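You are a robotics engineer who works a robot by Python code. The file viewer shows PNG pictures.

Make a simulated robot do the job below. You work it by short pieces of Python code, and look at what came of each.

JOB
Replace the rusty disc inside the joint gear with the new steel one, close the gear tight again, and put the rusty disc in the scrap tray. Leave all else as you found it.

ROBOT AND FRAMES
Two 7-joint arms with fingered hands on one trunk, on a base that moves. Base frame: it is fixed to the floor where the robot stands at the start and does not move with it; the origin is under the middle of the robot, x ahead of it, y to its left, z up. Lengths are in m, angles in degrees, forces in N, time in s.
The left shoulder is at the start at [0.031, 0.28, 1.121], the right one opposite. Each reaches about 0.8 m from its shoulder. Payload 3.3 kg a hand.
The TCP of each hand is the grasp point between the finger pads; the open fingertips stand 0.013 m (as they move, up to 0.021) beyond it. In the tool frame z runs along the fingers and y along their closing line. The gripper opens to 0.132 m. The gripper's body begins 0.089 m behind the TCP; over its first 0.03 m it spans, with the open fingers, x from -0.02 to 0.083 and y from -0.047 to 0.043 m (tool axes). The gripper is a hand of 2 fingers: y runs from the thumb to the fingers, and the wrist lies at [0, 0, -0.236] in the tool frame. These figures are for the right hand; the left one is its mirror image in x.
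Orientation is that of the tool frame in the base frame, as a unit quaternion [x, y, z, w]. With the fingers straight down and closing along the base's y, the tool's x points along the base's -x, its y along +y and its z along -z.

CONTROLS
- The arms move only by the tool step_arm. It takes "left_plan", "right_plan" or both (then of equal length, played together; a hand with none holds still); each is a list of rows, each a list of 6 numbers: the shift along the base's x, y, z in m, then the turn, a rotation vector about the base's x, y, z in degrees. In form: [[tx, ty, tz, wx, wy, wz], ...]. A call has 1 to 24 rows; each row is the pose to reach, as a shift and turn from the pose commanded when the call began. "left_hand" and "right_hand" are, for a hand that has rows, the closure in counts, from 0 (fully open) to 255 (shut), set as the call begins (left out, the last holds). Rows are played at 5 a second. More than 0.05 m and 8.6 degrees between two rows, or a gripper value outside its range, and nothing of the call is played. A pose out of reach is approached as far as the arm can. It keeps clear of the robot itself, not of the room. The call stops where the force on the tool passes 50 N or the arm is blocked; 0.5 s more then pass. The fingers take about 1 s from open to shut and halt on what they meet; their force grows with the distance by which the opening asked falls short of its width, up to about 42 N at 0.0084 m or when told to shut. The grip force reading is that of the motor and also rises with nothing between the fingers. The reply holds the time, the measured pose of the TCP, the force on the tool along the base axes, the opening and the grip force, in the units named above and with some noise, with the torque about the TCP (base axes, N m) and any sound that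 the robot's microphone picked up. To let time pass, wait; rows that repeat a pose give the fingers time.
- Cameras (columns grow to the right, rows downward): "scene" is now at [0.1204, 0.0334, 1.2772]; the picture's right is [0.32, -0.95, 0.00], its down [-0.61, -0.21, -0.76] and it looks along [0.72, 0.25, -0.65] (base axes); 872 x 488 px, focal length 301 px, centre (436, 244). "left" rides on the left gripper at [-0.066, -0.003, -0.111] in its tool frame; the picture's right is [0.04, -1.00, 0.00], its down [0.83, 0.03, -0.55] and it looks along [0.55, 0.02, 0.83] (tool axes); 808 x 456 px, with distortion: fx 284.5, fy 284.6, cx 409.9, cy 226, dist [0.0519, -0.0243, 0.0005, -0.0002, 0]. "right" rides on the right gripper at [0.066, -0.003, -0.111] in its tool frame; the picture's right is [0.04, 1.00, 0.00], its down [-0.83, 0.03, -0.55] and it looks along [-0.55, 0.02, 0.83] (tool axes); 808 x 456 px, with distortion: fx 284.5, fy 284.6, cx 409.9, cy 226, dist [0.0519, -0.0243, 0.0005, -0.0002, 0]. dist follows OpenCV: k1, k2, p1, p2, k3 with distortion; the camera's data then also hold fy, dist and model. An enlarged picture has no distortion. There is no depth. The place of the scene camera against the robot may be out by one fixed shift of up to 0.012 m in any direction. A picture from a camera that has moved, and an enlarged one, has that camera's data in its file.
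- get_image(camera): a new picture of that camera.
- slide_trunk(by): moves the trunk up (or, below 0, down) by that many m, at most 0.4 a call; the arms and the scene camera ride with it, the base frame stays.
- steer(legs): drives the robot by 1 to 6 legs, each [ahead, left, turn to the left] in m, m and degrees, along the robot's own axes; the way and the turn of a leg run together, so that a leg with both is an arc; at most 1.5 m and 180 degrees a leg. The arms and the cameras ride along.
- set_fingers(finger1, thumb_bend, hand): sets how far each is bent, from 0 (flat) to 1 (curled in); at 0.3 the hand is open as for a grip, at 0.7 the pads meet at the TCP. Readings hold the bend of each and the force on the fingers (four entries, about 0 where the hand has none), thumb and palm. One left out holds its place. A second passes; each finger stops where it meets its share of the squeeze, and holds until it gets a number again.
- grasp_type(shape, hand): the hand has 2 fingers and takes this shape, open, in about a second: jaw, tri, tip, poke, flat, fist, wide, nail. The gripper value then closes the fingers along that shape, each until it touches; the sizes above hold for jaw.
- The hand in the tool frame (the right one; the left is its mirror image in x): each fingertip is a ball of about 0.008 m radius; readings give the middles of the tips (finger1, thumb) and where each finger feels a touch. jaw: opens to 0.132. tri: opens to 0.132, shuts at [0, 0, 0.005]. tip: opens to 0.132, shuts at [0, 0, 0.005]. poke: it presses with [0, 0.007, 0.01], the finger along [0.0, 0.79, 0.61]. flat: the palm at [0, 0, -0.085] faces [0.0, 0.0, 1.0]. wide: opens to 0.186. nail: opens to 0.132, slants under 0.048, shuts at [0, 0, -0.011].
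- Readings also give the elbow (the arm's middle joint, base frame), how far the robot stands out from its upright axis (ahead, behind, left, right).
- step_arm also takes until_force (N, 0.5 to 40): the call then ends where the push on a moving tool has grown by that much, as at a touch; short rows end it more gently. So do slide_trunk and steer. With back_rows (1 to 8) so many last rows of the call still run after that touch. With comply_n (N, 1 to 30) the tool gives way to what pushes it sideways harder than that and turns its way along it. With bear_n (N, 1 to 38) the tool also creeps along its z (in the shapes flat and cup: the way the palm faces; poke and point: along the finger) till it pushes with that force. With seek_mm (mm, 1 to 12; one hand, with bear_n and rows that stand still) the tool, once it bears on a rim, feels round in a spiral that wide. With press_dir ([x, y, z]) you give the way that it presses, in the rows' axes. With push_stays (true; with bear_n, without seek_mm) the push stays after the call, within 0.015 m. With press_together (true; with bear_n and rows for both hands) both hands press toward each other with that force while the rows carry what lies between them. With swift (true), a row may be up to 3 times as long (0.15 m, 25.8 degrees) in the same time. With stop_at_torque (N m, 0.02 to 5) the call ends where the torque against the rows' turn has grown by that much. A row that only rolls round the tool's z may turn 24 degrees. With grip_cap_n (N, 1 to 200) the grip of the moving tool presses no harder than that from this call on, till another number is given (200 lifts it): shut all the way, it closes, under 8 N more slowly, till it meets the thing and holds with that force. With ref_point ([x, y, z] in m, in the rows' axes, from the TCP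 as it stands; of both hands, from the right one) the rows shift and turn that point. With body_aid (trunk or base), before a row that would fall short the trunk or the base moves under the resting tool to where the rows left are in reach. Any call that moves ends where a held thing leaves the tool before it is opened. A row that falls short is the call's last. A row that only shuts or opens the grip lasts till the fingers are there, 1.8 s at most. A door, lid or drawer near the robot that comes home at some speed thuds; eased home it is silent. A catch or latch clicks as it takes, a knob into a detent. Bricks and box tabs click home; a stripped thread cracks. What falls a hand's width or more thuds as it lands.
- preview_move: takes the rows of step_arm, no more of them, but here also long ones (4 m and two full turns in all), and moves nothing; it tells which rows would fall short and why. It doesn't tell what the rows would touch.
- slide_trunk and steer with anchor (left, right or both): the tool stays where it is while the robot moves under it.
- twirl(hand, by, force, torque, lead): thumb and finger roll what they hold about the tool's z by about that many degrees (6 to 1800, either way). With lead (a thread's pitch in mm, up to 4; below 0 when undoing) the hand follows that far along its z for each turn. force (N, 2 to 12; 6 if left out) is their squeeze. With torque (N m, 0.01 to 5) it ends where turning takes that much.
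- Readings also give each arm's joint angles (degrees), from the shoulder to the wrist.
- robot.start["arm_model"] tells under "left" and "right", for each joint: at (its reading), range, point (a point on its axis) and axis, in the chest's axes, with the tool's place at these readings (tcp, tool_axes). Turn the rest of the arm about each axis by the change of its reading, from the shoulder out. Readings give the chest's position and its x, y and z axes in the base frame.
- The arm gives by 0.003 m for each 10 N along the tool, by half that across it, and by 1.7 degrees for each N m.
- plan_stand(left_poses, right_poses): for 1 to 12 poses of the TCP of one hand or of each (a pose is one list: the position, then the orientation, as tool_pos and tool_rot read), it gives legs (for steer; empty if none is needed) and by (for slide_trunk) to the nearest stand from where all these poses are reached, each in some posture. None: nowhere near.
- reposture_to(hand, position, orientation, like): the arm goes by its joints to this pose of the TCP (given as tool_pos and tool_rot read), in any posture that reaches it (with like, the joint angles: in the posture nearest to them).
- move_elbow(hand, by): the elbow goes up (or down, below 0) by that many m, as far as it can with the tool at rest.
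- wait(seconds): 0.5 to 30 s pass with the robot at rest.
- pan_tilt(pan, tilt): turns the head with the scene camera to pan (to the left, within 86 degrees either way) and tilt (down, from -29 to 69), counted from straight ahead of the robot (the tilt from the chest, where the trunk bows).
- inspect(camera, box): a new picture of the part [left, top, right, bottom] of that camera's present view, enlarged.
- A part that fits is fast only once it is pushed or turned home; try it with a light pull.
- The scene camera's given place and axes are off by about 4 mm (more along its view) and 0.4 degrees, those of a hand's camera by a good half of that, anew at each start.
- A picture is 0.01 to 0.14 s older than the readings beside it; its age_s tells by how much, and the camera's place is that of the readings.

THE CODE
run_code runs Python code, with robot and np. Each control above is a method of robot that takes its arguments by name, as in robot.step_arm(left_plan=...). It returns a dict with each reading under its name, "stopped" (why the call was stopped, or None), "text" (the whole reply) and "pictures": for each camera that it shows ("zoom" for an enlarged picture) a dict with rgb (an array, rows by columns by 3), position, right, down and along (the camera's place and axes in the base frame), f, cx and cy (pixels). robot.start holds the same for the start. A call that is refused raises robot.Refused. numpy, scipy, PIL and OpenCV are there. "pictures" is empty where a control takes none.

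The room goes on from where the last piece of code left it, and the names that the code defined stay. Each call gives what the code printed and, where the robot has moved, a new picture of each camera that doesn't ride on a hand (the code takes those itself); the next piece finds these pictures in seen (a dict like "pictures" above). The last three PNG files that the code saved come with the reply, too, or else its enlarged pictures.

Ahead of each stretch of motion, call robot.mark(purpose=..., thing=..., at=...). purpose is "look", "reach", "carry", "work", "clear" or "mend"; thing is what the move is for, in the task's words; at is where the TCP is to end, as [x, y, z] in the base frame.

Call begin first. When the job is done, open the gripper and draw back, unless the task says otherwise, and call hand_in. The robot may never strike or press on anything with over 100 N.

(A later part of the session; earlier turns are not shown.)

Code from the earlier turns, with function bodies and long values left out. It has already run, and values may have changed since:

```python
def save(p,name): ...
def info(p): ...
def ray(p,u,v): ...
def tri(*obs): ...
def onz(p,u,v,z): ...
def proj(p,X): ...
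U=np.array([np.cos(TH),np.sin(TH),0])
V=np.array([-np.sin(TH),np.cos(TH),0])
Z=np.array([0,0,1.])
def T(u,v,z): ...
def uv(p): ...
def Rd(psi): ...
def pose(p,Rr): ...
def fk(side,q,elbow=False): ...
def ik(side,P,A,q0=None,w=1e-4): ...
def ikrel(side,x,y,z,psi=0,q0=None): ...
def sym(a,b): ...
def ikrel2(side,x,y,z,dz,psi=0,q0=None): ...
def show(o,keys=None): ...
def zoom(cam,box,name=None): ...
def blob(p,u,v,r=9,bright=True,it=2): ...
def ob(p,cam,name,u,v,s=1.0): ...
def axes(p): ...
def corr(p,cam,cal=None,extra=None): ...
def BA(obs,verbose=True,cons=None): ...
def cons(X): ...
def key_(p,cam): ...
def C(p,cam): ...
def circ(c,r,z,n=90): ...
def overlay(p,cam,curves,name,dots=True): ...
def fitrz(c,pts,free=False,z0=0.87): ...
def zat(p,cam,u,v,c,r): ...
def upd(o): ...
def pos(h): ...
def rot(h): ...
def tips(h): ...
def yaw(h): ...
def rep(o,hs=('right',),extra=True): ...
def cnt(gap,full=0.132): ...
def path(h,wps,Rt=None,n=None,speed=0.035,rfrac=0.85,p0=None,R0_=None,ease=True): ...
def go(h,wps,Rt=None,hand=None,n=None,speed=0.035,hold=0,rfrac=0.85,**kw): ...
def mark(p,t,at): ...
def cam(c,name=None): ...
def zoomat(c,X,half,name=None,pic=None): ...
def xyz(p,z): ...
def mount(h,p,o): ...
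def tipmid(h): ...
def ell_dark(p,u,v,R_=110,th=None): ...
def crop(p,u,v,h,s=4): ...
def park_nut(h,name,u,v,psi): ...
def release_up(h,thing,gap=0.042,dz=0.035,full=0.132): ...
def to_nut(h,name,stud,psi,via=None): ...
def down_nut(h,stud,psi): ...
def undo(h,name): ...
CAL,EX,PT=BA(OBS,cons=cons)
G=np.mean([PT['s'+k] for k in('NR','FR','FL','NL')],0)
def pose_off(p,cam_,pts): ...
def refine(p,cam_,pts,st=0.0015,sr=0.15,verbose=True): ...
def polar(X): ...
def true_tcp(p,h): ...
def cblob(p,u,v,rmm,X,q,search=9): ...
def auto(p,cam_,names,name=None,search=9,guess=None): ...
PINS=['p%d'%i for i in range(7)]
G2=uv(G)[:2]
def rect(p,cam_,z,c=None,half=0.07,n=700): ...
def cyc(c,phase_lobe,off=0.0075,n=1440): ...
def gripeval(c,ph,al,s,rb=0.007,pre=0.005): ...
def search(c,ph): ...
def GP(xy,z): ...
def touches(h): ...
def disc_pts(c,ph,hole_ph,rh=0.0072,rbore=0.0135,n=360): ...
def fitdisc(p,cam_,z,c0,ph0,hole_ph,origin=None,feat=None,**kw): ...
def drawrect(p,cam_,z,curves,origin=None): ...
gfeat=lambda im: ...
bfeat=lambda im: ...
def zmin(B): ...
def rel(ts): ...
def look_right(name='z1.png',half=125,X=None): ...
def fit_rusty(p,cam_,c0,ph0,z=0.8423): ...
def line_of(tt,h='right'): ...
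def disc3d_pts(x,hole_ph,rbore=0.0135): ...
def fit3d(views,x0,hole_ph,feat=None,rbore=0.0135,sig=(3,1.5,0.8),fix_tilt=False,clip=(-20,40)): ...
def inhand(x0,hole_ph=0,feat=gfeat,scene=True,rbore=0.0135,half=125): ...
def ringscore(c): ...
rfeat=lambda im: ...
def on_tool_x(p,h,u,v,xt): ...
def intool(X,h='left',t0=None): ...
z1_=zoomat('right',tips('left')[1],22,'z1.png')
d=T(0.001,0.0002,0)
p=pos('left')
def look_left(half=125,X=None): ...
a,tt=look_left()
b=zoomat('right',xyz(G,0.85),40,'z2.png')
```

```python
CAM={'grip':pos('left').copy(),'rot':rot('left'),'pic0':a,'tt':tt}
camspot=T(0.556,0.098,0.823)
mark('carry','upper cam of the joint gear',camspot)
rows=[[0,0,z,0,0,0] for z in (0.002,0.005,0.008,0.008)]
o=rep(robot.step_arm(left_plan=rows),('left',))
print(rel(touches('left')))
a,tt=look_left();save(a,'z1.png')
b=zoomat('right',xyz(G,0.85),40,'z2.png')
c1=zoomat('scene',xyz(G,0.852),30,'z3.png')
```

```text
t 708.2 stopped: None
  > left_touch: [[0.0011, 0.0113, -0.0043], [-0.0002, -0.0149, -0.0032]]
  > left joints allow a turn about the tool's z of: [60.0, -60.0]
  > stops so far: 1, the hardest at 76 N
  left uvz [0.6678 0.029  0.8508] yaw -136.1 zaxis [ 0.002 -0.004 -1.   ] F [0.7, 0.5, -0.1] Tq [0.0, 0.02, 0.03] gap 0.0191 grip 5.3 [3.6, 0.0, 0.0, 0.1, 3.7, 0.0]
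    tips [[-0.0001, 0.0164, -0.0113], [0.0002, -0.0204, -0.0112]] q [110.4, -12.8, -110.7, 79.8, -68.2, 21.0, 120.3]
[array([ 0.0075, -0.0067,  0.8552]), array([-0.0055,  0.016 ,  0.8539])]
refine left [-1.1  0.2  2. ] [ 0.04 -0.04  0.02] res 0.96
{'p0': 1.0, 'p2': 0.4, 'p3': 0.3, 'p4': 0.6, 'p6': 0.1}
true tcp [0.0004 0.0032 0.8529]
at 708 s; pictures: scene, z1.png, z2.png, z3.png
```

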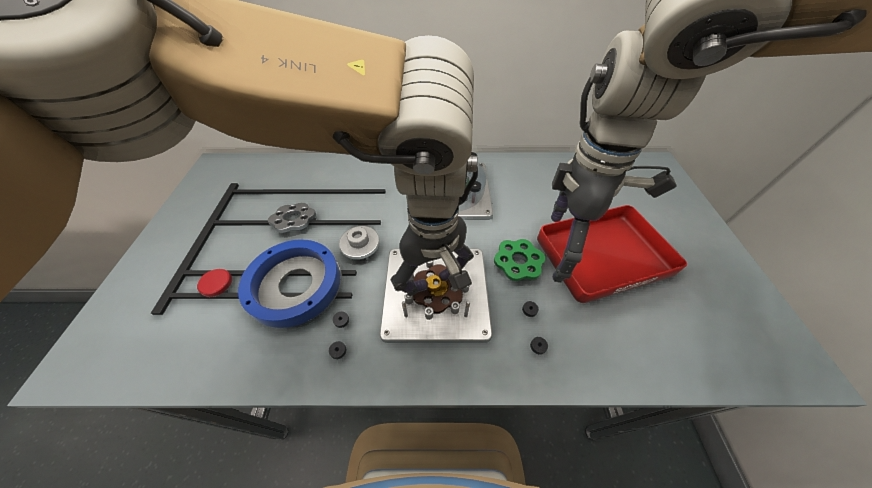

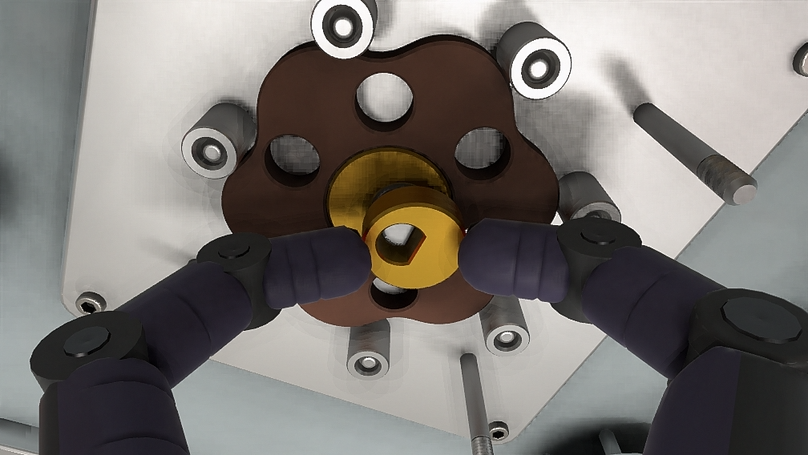

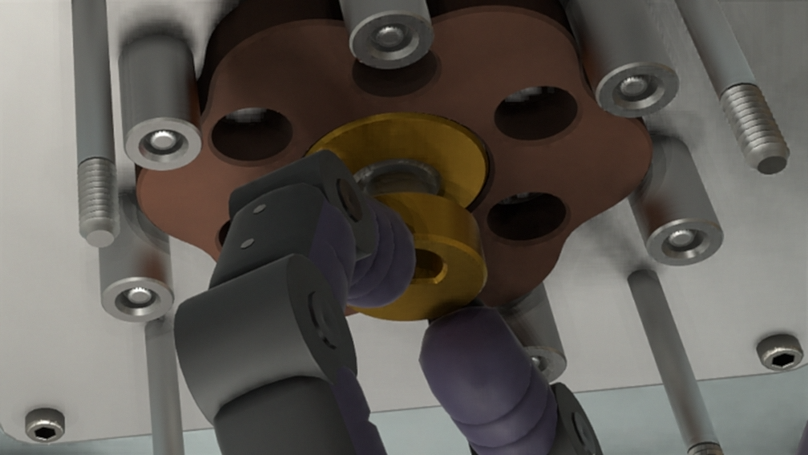

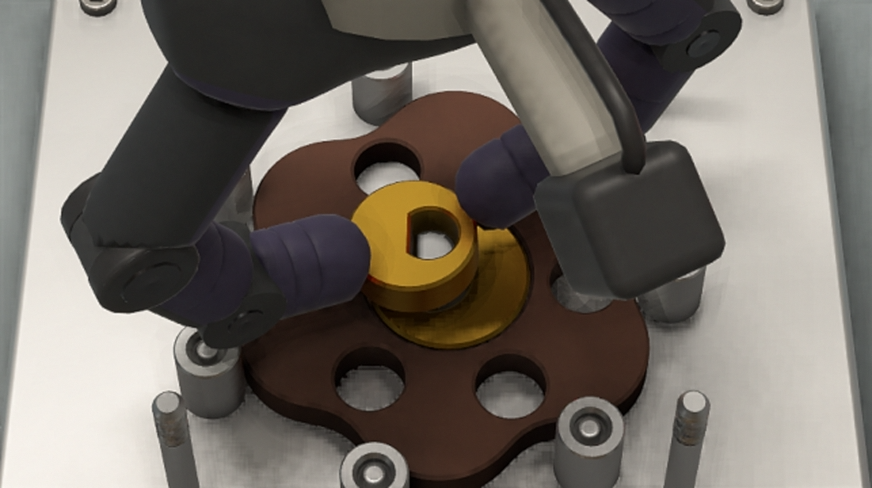

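```python
CAM['pic1']=a;CAM['tt1']=tt;CAM['rot1']=rot('left')
camspot=T(0.555,0.088,0.8225)
mark('carry','upper cam of the joint gear',camspot)
p=pos('left')
up=[[0,0,z,0,0,0] for z in (0.006,0.014,0.022,0.030)]
rows=path('left',[xyz(p,0.893)-U*0.006,T(0.62,0.05,0.899),T(0.565,0.082,0.885),xyz(camspot,0.852),xyz(camspot,0.836)],Rd(197),p0=p+Z*0.030,speed=0.022)
rows=up+[[r[0],r[1],r[2]+0.030]+r[3:] for r in rows]
pv=robot.preview_move(left_plan=rows)['text'];print(pv)
if 'every row' in pv:
    o=rep(robot.step_arm(left_plan=rows),('left',))
    a=zoomat('left',pos('left'),80,'z1.png')
    r_s=zoomat('scene',xyz(G,0.845),36,'z2.png')
    r_r=zoomat('right',xyz(G,0.845),50,'z3.png')
```

```text
every row is in reach
left fingertips at the last pose, as now bent (base frame): [[0.508, 0.231, 0.847], [0.498, 0.266, 0.847]]
t 711.7 stopped: None
  > left_touch: [[0.0011, 0.0111, -0.0026], [-0.0004, -0.0157, -0.003]]
  > left joints allow a turn about the tool's z of: [290.0, -50.0]
  > stops so far: 1, the hardest at 76 N
  left uvz [0.5529 0.0873 0.8364] yaw -162.9 zaxis [-0.008 -0.003 -1.   ] F [0.7, -0.8, -1.0] Tq [-0.01, 0.01, -0.04] gap 0.019 grip 2.8 [2.1, 0.0, 0.1, 0.1, 2.2, 0.0]
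    tips [[-0.0001, 0.0164, -0.0113], [0.0002, -0.0204, -0.0112]] q [109.7, -2.5, -105.3, 119.6, -67.5, 7.3, 121.1]
at 712 s; pictures: scene, z1.png, z2.png, z3.png
```

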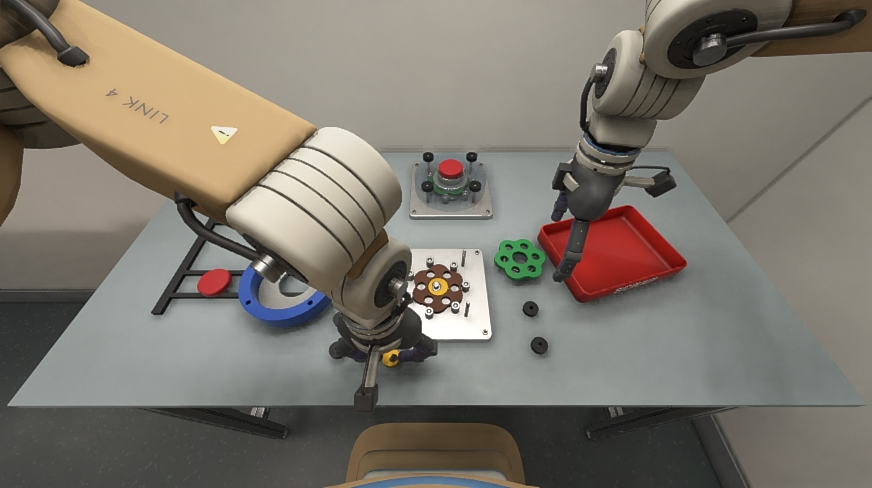

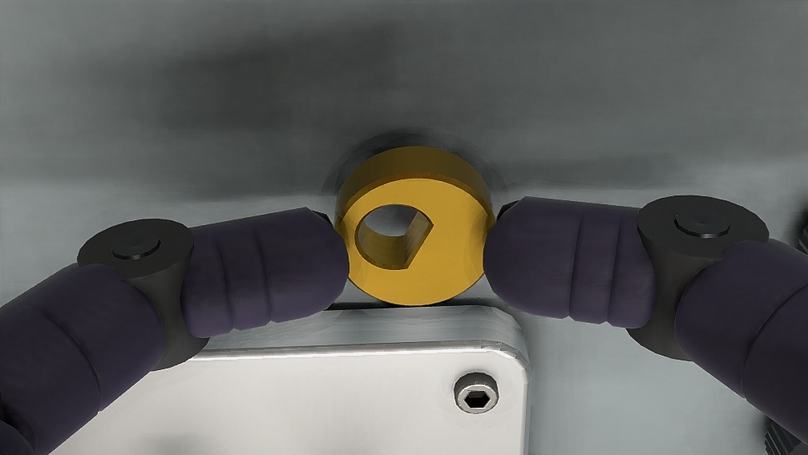

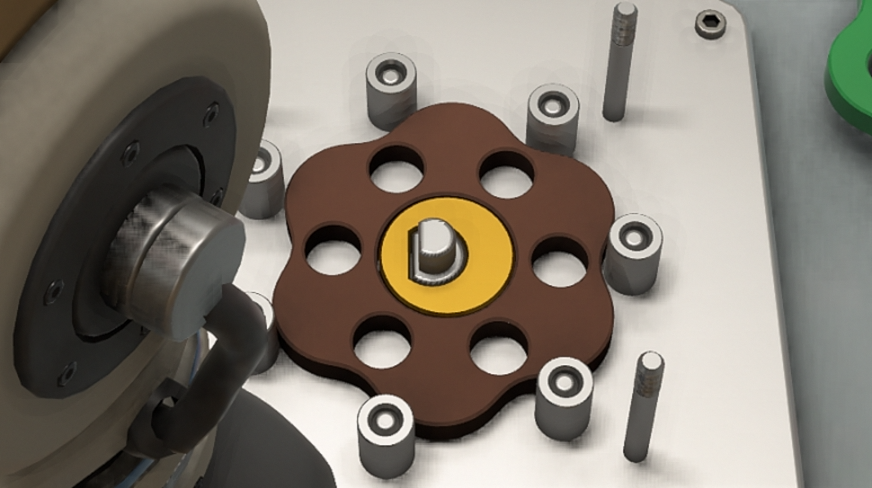

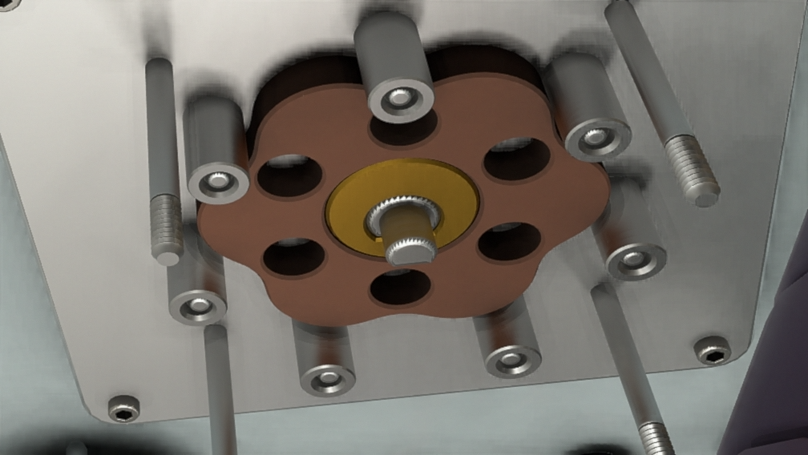

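```python
p=pos('left')
o=go('left',[xyz(p,0.818)],Rd(197),n=7,until_force=1.8)
print(touches('left'))
a=zoomat('left',pos('left'),80,'z1.png')
```

```text
t 713.5 stopped: stopped in row 6 (left hand): the force on the tool changed by as much as was asked; the commanded pose now lies on the row's line, as far along as the tool got
  > left_touch: [[0.0001, 0.0106, -0.0047], [0.0001, -0.015, -0.0044]]
  > left joints allow a turn about the tool's z of: [290.0, -50.0]
  > stops so far: 1, the hardest at 76 N
  > stopped in row 6 (left hand): the force on the tool changed by as much as was asked; the commanded pose now lies on the row's line, as far along as the tool got
  left uvz [0.5526 0.0888 0.8239] yaw -162.9 zaxis [-0.    -0.002 -1.   ] F [0.5, -0.5, -0.3] Tq [0.02, -0.01, 0.03] gap 0.019 grip 3.2 [2.4, 0.1, 0.1, 0.0, 2.4, 0.1]
    tips [[-0.0001, 0.0164, -0.0113], [0.0002, -0.0204, -0.0112]] q [108.0, -3.1, -106.7, 119.4, -67.3, 4.9, 121.1]
[array([0.5527, 0.0782, 0.8286]), array([0.5527, 0.1038, 0.8283])]
at 713 s; pictures: scene, z1.png
```

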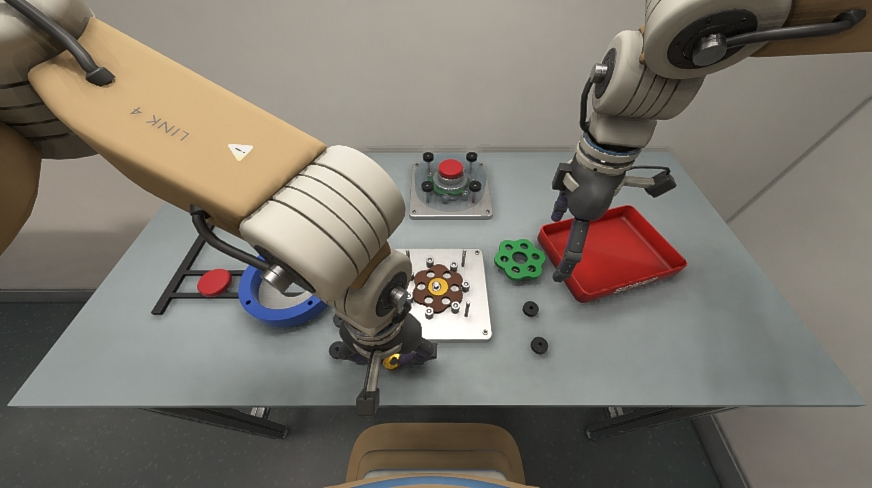

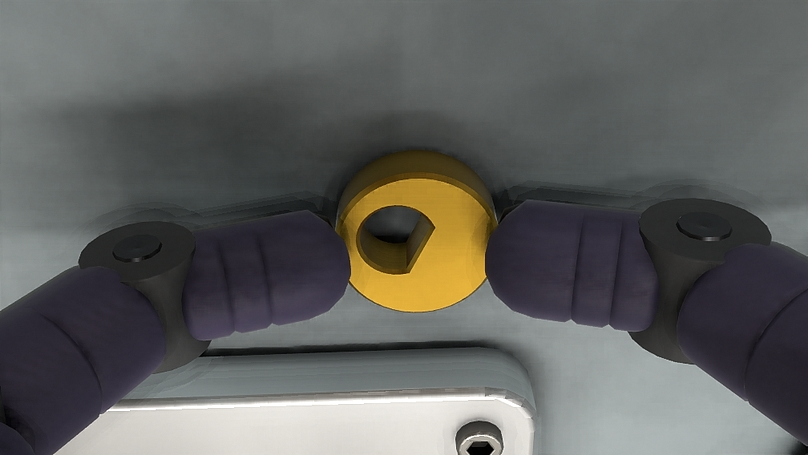

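```python
CAM['spot']=pos('left').copy();CAM['spotrot']=rot('left')
release_up('left','upper cam of the joint gear',gap=0.036,dz=0.04)
end=T(0.79,0.30,0.915)
mark('reach','new steel disc',T(0.83,0.314,0.838))
o=go('left',[T(0.58,0.115,0.90),T(0.69,0.21,0.925),end],Rd(154),hand=cnt(0.102),speed=0.04,hold=1)
ND=T(0.8303,0.3139,0.8365)
n_l=zoomat('left',ND,95,'z1.png')
n_s=zoomat('scene',ND,24,'z2.png')
```

```text
t 715.9 stopped: None
  > left joints allow a turn about the tool's z of: [300.0, -50.0]
  > stops so far: 1, the hardest at 76 N
  left uvz [0.5521 0.0879 0.8641] yaw -162.9 zaxis [-0.    -0.002 -1.   ] F [0.1, 0.0, 0.7] Tq [-0.02, 0.01, 0.04] gap 0.0338 grip 0.0 [0.1, 0.0, 0.0, 0.1, 0.1, 0.0]
t 719.2 stopped: None
  > left joints allow a turn about the tool's z of: [190.0, -170.0]
  > stops so far: 1, the hardest at 76 N
  left uvz [0.7915 0.3005 0.916 ] yaw 153.9 zaxis [ 0.004 -0.005 -1.   ] F [0.8, -0.1, 0.2] Tq [0.0, 0.01, -0.03] gap 0.0997 grip 0.1 [0.0, 0.0, 0.0, 0.1, 0.0, 0.0]
    tips [[0.0006, 0.0587, 0.006], [0.0, -0.0584, 0.0053]] q [121.9, 16.7, -133.5, 71.8, -65.4, 36.8, 9.1]
at 719 s; pictures: scene, z1.png, z2.png
```

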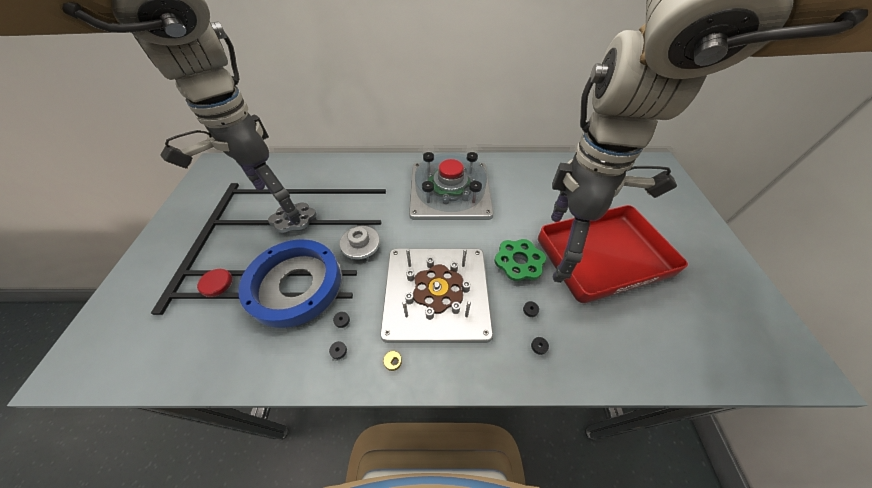

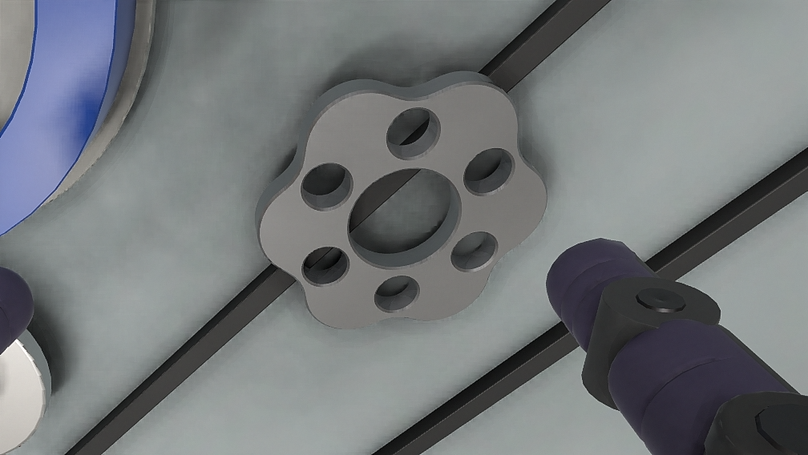

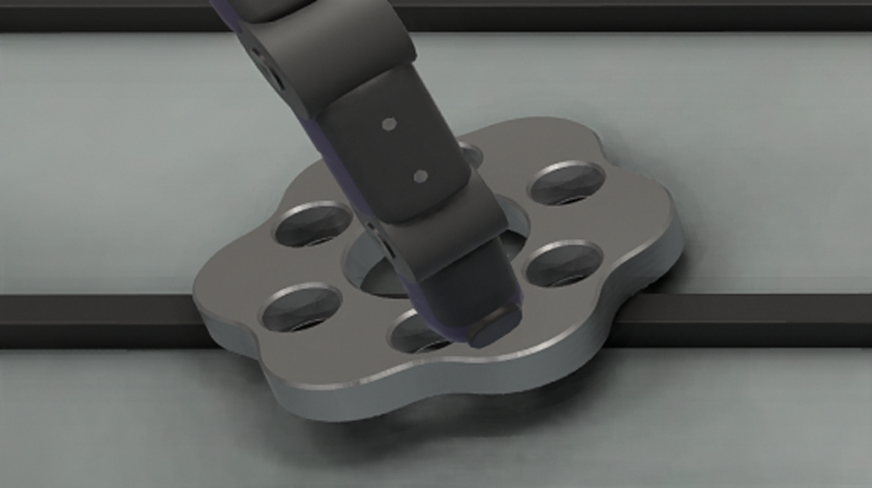

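```python
r_s=zoomat('scene',xyz(G,0.845),36,'z2.png')
r_r=zoomat('right',xyz(G,0.845),50)
auto(r_s,'scene',['sNR','sNL','sFR','sFL']+PINS,search=12);auto(r_r,'right',['sNR','sFR']+PINS,search=14)
x=fit3d([(r_r,'right'),(r_s,'scene')],[G2[0]*1000,G2[1]*1000-3.3,843,-3,0,0],30,feat=None,rbore=0.0167,fix_tilt=True);print(x,x[:2]-G2*1000)
RC=x[:2]/1000-G2;RPH=x[3]
overlay(r_s,'scene',[disc3d_pts(x,30,0.0167)[2][::2]],'z2.png')
res=[]
for al in np.arange(-10,180,1):
    if min(abs(al-x_) for x_ in(-3,57,117,177))>10: continue
    for s in np.arange(-0.006,0.0061,0.0005):
        A_,B_=gripeval(RC,RPH,al,s,rb=0.004,pre=0.007)
        res.append((al,s*1000,A_[0],B_[0],A_[1]*1000,B_[1]*1000,min(A_[2],B_[2])*1000))
res=np.array(res)
for dm in(4,6,9):
    ok=res[(np.abs(res[:,2:4]).max(1)<dm)&(res[:,6]>-1)]
    print(dm);print(ok[np.argsort(-ok[:,4:6].min(1))][:5].round(1))
qr=C(r_r,'right')
print('rusty bottom at -v lobes',[zat(r_r,'right',u_,v_,GP(RC+0.03*np.array([np.cos(np.radians(an)),np.sin(np.radians(an))]),0),0.014) for (u_,v_),an in (((318,84),-63.3),((312,57),-63.3))])
save(r_r,'z1.png')
```

```text
refine scene [-0.5  0.1  0.2] [-0.01 -0.11 -0.03] res 1.7999999999999998
{'sNR': 1.1, 'sNL': 2.1, 'p0': 0.3, 'p1': 0.1, 'p2': 0.3, 'p3': 0.8, 'p4': 0.9, 'p5': 0.9, 'p6': 0.4}
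refine right [-0.4 -2.2  1.3] [0.15 0.1  0.06] res 1.44
{'p0': 1.1, 'p1': 0.5, 'p2': 1.1, 'p3': 0.3, 'p4': 0.6, 'p5': 1.4, 'p6': 1.8}
[666.2053  23.0415 843.5962  -3.1877   0.       0.    ] [-0.1347 -3.1531]
4
[[ -1.    0.    3.1  -3.1   0.4  -1.6  28.6]
 [179.    0.    3.1  -3.1  -1.6   0.4  28.6]
 [178.    0.5   3.4  -0.3  -1.9   1.7  27.3]
 [ -2.   -0.5   0.3  -3.4   1.7  -1.9  27.3]
 [178.    0.    1.8  -1.8  -2.4   1.2  27.8]]
6
[[  0.   -0.5   2.9  -5.9   0.1  -0.3  28.9]
 [  0.    0.    4.4  -4.4  -0.4  -0.8  29.4]
 [ -2.   -1.5  -2.7  -5.6   2.8  -1.1  26.2]
 [ -1.   -0.5   1.6  -4.6   0.9  -1.1  28.1]
 [178.    1.5   5.6   2.7  -1.1   2.8  26.2]]
9
[[  0.   -1.5  -0.2  -8.9   1.2   0.7  27.8]
 [179.    2.    8.4   2.9   0.2   2.6  26.5]
 [  0.   -1.    1.4  -7.4   0.7   0.2  28.3]
 [ -1.   -2.   -2.9  -8.4   2.6   0.2  26.5]
 [ -2.   -2.5  -5.7  -8.6   3.9  -0.   25.1]]
rusty bottom at -v lobes [np.float64(0.84228493853573), np.float64(0.8349022154084591)]
at 719 s; pictures: z2.png, z1.png
```

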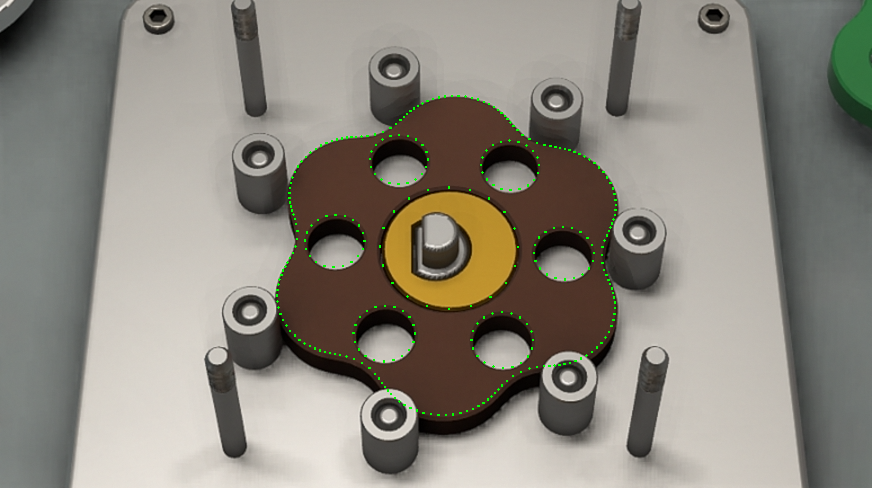

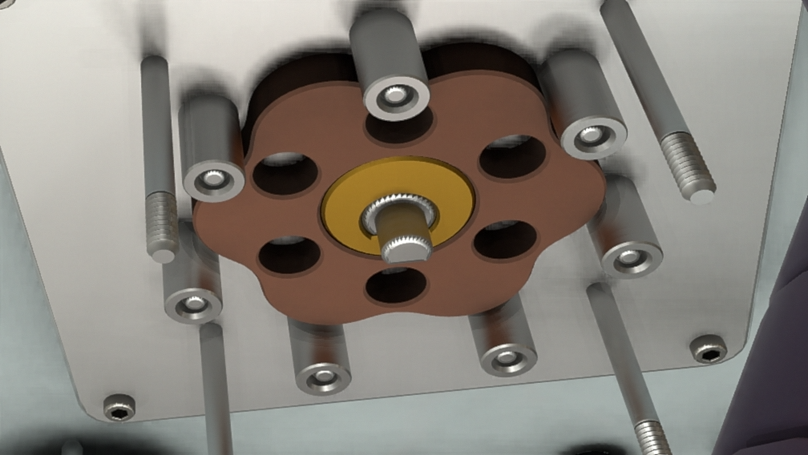

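```python
AL=-1.0;ev=gripeval(RC,RPH,AL,-0.0013,rb=0.004);mid=(ev[0][3]+ev[1][3])/2;psi=17+AL+90
rt=GP(mid,0.8458)
mark('reach','rusty disc',rt)
o=go('right',[T(0.68,-0.06,0.915),xyz(rt,0.898)-V*0.002,xyz(rt,0.872)],Rd(psi),hand=cnt(0.095),hold=1)
a,tt=look_right();save(a,'z1.png');print(uv(rt-tt))
d=rt-tt;p=pos('right')
o=go('right',[p+d*[0.7,0.7,0.4],p+d*[0.7,0.7,1]-Z*0.004],Rd(psi),n=9,until_force=3)
print(rel(touches('right')))
a,tt=look_right();save(a,'z1.png');print(uv(rt-tt))
RC,RPH=fitdisc(a,'right',0.8435,RC,RPH,30,rbore=0.0167);print(RC,RPH)
al,m_,nrm,tp=line_of(tt);s=(m_-RC)@nrm;print(al,s,[(round(x[0],1),round(x[1]*1000,1)) for x in gripeval(RC,RPH,al,s,rb=0.004)])
```

```text
t 721.9 stopped: None
  > right joints allow a turn about the tool's z of: [170.0, -90.0]
  > stops so far: 1, the hardest at 76 N
  right uvz [0.6665 0.0194 0.8725] yaw 105.9 zaxis [ 0.001 -0.004 -1.   ] F [0.3, 0.5, 0.7] Tq [0.03, -0.01, 0.01] gap 0.0943 grip 0.1 [0.0, 0.0, 0.1, 0.0, 0.0, 0.0]
    tips [[0.0004, 0.0547, 0.0061], [-0.0003, -0.056, 0.0045]] q [114.4, -10.9, -110.5, 82.9, -68.1, 24.1, 5.9]
refine right [0.7 0.4 1. ] [0.08 0.04 0.01] res 1.44
{'sNR': 0.6, 'sFR': 0.8, 'sFL': 1.9, 'p0': 0.5, 'p1': 0.6, 'p2': 0.4, 'p3': 0.3, 'p4': 0.6, 'p5': 0.8, 'p6': 1.1}
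true tcp [ 0.0008 -0.0063  0.8736]
[-0.0008  0.0018 -0.0278]
t 724.2 stopped: stopped in row 9 (right hand): the force on the tool changed by as much as was asked; the commanded pose now lies on the row's line, as far along as the tool got
  > right_touch: [[0.0012, 0.0593, 0.0141], -]
  > right joints allow a turn about the tool's z of: [170.0, -90.0]
  > stops so far: 1, the hardest at 76 N
  > stopped in row 9 (right hand): the force on the tool changed by as much as was asked; the commanded pose now lies on the row's line, as far along as the tool got
  right uvz [0.6657 0.0207 0.8469] yaw 105.9 zaxis [-0.002  0.003 -1.   ] F [0.4, -0.2, 1.1] Tq [-0.03, 0.03, 0.01] gap 0.0956 grip 0.1 [0.7, 0.0, 0.0, 0.0, 0.0, 0.1]
    tips [[-0.0005, 0.0545, 0.0056], [-0.0003, -0.056, 0.0045]] q [111.8, -11.5, -113.4, 83.0, -64.7, 21.8, 6.8]
[array([-0.06  , -0.0056,  0.8329]), None]
refine right [ 1.2 -0.4 -0.2] [ 0.24  0.03 -0.06] res 2.04
{'sFR': 2.4, 'p0': 0.5, 'p1': 1.8, 'p2': 1.0, 'p3': 1.2, 'p4': 0.7, 'p5': 0.9, 'p6': 1.6}
true tcp [ 0.0008 -0.0055  0.847 ]
[-0.0009  0.001  -0.0012]
[ 0.0001 -0.0036] -3.152625326580316
178.83391939172358 0.0015045249934757972 [(np.float64(7.1), np.float64(0.1)), (np.float64(1.2), np.float64(2.4))]
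at 724 s; pictures: scene, z1.png
```

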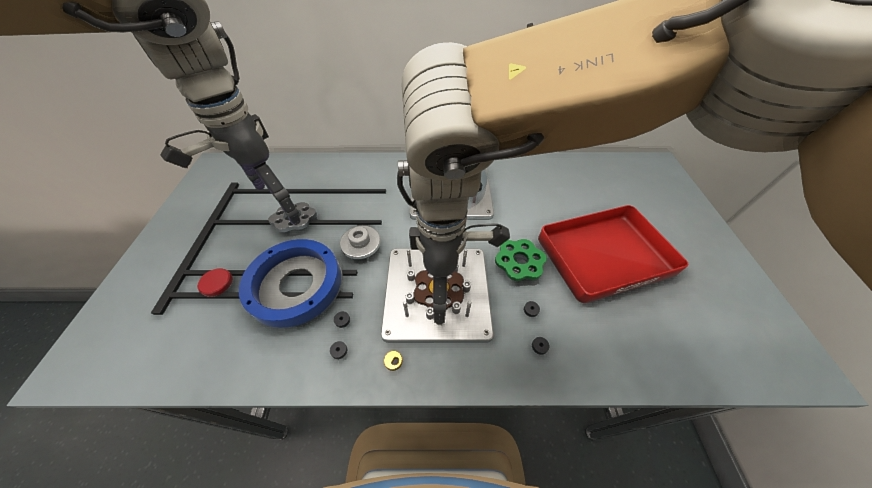

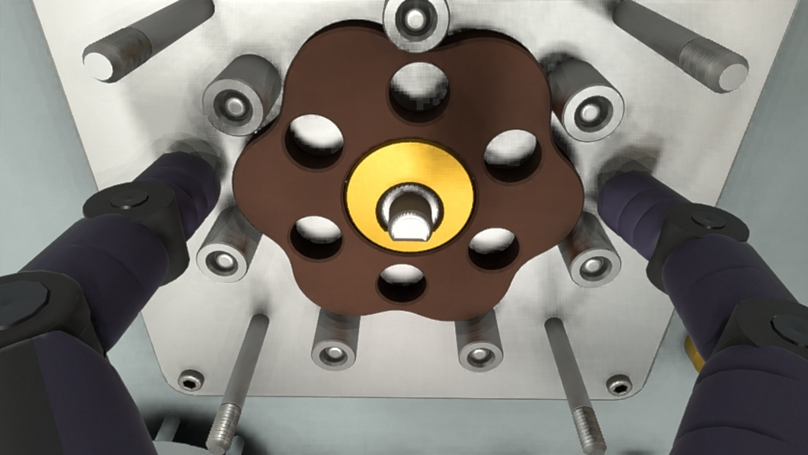

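```python
import inspect as _i
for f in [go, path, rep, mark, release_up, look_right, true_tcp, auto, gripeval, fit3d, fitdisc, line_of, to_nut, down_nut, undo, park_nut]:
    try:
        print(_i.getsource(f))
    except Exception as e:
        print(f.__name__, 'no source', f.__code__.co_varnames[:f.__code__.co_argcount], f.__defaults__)
print(pos('right'), uv(pos('right')), uv(pos('left')))
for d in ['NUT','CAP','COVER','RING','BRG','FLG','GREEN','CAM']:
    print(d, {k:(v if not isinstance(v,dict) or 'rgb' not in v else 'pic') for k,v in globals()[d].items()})
```

```text
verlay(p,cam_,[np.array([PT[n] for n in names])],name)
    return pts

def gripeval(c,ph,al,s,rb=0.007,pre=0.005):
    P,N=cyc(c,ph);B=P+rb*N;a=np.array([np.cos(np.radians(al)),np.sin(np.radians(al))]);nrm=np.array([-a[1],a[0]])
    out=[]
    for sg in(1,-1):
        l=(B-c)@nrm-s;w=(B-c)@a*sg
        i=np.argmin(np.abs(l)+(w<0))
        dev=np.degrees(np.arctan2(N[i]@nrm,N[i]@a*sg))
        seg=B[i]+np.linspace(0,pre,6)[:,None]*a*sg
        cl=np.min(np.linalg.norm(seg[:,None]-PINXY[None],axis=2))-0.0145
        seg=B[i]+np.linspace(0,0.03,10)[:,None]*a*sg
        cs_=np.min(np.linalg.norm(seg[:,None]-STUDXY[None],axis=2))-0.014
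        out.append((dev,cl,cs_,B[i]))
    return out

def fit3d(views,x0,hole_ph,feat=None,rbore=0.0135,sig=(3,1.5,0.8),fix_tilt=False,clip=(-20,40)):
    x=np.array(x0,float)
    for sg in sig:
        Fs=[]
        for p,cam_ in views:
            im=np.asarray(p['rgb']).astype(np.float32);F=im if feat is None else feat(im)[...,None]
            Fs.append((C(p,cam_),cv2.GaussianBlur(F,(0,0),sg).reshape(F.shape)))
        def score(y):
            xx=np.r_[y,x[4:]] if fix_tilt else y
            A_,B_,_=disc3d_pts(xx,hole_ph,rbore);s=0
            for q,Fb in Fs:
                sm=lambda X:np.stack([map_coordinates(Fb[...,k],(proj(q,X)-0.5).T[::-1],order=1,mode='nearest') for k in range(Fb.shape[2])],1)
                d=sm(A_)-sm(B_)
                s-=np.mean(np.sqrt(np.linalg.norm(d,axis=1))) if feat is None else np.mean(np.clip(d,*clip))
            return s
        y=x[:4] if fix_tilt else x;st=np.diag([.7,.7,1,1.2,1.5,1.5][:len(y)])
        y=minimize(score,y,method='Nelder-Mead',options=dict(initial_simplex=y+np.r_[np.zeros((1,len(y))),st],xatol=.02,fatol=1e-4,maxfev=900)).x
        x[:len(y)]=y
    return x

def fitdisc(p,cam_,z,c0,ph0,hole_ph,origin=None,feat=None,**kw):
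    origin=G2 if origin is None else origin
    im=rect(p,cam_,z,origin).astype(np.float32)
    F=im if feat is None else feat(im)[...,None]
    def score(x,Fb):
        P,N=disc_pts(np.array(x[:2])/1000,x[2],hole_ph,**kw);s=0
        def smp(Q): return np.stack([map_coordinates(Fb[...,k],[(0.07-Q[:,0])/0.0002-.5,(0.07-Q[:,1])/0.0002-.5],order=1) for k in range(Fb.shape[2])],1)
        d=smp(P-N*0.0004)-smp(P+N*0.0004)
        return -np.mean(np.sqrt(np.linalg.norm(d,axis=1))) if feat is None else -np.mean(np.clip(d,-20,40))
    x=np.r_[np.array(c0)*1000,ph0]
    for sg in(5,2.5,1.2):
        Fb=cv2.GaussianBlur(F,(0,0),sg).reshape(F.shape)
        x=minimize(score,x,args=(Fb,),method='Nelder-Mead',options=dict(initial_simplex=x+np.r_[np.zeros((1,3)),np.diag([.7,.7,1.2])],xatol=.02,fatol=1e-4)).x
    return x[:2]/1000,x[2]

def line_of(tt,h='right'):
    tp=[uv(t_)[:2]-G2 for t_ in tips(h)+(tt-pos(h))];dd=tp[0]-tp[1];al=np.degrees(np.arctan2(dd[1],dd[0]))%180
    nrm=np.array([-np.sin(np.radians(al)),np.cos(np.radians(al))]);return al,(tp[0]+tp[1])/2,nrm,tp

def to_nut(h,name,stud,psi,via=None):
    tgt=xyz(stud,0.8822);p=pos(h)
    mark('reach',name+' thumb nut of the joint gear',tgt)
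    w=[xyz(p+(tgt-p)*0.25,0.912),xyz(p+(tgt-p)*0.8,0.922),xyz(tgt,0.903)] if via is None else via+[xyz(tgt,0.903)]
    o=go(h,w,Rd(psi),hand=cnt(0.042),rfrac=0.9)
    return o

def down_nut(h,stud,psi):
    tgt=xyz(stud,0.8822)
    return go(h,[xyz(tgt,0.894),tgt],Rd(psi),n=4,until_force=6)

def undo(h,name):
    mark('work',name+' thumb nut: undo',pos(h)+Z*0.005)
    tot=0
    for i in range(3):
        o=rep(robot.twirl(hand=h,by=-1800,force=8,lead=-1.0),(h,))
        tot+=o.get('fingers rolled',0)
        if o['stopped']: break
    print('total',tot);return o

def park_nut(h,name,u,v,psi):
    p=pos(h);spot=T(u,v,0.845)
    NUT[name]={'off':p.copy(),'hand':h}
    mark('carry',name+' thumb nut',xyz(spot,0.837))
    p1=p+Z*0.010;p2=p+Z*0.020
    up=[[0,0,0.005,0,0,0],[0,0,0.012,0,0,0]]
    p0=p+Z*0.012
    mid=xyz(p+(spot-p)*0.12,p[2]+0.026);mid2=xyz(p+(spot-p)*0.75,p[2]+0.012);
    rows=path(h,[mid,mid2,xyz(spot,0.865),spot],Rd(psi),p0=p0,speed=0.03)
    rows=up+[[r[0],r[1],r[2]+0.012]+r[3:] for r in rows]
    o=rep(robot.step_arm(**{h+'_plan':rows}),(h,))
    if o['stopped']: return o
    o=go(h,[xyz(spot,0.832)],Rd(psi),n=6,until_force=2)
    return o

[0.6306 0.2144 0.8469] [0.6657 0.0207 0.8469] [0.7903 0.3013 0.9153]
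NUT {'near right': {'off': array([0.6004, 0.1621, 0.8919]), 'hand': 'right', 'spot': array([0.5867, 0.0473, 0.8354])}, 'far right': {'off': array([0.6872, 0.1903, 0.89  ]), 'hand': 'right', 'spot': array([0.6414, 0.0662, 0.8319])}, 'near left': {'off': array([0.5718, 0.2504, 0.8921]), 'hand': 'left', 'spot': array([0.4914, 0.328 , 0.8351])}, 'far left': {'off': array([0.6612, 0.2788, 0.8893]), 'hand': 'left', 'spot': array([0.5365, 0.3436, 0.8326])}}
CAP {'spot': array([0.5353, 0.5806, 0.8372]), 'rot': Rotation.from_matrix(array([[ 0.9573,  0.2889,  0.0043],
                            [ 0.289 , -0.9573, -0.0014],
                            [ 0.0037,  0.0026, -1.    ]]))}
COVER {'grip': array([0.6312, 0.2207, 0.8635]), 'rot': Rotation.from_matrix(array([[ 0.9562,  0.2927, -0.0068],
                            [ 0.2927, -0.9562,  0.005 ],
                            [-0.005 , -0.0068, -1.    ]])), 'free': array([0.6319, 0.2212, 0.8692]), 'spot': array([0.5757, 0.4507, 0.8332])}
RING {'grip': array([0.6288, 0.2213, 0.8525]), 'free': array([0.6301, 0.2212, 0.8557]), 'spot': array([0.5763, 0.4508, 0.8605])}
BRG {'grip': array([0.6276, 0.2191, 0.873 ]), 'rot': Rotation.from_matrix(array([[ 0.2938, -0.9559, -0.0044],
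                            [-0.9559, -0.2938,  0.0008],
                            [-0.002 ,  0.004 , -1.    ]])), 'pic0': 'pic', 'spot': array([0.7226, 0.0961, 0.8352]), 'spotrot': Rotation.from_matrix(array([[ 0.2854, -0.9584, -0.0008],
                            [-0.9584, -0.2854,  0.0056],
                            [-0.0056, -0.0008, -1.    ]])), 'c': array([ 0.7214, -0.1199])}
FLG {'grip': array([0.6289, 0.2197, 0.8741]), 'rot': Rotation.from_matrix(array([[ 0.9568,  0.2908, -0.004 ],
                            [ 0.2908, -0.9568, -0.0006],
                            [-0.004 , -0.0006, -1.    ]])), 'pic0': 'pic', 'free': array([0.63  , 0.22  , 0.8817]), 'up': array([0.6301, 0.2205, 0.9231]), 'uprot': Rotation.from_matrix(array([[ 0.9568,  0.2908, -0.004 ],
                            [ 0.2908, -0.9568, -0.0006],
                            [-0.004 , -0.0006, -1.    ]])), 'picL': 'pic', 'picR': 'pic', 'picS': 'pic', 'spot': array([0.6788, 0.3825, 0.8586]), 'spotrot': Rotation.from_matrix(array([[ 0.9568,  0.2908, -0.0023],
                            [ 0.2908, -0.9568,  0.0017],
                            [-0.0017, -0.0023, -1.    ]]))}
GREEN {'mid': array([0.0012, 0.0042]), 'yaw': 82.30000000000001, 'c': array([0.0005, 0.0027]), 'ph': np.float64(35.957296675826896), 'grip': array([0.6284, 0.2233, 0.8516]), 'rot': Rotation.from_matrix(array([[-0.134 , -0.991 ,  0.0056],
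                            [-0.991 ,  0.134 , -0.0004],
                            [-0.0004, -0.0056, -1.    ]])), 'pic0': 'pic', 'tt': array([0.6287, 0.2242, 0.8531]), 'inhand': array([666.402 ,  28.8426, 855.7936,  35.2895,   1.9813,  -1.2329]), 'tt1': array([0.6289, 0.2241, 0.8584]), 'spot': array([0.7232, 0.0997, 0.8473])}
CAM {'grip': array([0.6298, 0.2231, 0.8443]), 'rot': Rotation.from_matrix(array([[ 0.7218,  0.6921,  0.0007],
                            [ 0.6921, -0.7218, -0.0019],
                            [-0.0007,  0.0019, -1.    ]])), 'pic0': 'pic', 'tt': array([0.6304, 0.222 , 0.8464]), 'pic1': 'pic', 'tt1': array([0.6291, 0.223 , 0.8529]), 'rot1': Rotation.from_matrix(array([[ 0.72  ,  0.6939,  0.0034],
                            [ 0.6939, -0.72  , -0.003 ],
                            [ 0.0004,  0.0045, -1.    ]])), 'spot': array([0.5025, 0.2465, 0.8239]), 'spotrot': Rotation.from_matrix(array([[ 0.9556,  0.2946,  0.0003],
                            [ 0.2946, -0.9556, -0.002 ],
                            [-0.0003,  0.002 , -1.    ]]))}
at 724 s; pictures: none, as the robot has not moved
```

```python
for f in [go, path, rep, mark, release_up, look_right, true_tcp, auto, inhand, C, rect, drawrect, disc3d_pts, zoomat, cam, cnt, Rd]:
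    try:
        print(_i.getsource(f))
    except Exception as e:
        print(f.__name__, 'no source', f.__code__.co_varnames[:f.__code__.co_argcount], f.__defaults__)
p=cam('right');save(p,'r0')
```

```text
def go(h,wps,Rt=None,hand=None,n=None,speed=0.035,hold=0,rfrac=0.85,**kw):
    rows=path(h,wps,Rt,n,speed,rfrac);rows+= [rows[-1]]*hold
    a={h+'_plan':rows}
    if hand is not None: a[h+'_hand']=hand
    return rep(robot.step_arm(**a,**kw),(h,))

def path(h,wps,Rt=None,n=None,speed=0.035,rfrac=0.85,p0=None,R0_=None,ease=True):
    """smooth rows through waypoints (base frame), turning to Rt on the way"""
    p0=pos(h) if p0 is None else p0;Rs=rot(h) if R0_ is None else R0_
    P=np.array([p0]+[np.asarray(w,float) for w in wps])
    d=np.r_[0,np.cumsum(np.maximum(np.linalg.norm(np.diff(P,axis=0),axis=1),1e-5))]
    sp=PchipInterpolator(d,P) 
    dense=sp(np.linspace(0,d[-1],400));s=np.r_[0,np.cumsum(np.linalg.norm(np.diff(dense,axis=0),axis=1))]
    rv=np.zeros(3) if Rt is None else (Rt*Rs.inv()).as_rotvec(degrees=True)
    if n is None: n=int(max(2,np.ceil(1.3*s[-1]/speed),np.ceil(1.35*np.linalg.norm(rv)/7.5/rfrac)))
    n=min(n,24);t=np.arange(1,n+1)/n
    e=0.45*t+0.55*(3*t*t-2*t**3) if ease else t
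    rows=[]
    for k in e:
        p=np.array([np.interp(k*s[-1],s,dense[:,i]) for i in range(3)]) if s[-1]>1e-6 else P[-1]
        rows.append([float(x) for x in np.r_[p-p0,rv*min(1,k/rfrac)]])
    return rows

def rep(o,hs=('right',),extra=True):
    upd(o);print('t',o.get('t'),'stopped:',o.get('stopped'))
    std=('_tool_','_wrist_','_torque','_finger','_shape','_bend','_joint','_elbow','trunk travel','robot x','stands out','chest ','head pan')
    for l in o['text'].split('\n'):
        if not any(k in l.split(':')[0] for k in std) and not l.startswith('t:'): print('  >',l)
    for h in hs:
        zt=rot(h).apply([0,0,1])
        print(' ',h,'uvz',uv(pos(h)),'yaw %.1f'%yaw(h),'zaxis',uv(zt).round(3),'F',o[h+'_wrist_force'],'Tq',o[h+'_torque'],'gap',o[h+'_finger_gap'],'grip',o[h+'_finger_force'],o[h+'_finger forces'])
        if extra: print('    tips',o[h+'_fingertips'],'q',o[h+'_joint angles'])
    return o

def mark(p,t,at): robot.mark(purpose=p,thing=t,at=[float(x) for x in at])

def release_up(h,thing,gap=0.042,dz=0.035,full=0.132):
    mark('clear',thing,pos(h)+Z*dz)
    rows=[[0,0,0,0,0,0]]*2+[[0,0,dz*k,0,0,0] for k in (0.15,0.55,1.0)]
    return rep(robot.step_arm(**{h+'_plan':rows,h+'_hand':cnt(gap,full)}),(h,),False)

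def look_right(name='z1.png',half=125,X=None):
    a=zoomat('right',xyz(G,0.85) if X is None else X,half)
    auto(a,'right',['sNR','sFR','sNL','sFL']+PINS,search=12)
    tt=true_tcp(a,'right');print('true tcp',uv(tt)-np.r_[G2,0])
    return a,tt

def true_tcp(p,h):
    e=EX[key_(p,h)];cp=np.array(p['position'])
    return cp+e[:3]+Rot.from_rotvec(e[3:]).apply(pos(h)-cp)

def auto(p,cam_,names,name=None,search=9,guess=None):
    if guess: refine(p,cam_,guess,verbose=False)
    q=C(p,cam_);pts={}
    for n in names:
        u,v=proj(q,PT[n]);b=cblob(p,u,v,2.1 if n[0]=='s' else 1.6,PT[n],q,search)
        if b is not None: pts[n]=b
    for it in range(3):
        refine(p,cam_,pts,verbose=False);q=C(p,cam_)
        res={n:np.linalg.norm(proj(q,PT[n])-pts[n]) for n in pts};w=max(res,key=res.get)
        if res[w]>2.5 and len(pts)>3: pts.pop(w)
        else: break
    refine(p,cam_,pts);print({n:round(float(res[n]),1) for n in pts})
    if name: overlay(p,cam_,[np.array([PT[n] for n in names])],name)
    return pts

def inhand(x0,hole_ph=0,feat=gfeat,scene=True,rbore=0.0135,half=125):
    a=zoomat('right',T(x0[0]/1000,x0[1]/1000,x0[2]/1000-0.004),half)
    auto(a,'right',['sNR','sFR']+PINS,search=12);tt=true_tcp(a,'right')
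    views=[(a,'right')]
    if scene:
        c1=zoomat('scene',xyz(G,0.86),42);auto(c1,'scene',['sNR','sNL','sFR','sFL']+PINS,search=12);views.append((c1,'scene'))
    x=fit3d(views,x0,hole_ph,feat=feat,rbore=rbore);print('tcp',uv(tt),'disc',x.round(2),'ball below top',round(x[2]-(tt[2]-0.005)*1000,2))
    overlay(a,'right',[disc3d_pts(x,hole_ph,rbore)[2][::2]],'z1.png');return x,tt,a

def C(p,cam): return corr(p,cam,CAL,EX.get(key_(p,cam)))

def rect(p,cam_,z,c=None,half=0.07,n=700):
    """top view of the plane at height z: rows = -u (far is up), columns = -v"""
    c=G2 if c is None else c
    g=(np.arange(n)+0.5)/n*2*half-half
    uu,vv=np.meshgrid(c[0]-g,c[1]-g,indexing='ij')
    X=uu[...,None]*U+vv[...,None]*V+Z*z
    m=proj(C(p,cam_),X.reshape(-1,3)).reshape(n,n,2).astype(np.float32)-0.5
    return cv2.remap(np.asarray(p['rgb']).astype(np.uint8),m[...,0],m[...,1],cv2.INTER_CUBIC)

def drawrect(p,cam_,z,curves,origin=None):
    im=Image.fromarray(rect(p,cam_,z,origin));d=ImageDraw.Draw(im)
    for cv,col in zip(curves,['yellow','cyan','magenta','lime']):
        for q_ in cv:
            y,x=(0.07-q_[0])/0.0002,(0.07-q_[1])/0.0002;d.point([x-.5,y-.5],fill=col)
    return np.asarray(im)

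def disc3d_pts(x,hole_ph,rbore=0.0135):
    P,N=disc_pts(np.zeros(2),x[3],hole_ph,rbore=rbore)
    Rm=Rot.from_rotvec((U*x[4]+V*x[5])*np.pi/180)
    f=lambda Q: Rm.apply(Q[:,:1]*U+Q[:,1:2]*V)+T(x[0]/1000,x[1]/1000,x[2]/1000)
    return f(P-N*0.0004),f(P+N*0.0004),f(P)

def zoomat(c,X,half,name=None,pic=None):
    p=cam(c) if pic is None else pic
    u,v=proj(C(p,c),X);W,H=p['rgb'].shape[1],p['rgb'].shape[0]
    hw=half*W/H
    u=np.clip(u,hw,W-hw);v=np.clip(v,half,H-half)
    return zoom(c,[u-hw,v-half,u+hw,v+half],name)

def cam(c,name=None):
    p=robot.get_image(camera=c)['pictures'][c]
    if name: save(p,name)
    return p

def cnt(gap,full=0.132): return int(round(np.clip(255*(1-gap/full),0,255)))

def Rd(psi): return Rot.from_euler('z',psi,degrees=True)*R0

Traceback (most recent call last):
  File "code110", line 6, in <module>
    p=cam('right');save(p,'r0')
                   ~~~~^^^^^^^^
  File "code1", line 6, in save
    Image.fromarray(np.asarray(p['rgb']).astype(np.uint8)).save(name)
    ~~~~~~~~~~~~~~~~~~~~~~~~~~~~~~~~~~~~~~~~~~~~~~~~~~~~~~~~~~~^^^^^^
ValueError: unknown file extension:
at 724 s; pictures: none, as the robot has not moved
```

```python
p=cam('right','r0.png');s=cam('scene','s0.png')
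a,tt=look_right()
save(a,'r1.png')
print(line_of(tt)[:2])
```

```text
refine right [ 1.2 -0.4 -0.2] [ 0.24  0.03 -0.06] res 2.04
{'sFR': 2.4, 'p0': 0.5, 'p1': 1.8, 'p2': 1.0, 'p3': 1.2, 'p4': 0.7, 'p5': 1.0, 'p6': 1.5}
true tcp [ 0.0008 -0.0055  0.847 ]
(np.float64(178.8339193917236), array([ 0.0015, -0.0051]))
at 724 s; pictures: r0.png, s0.png, r1.png
```

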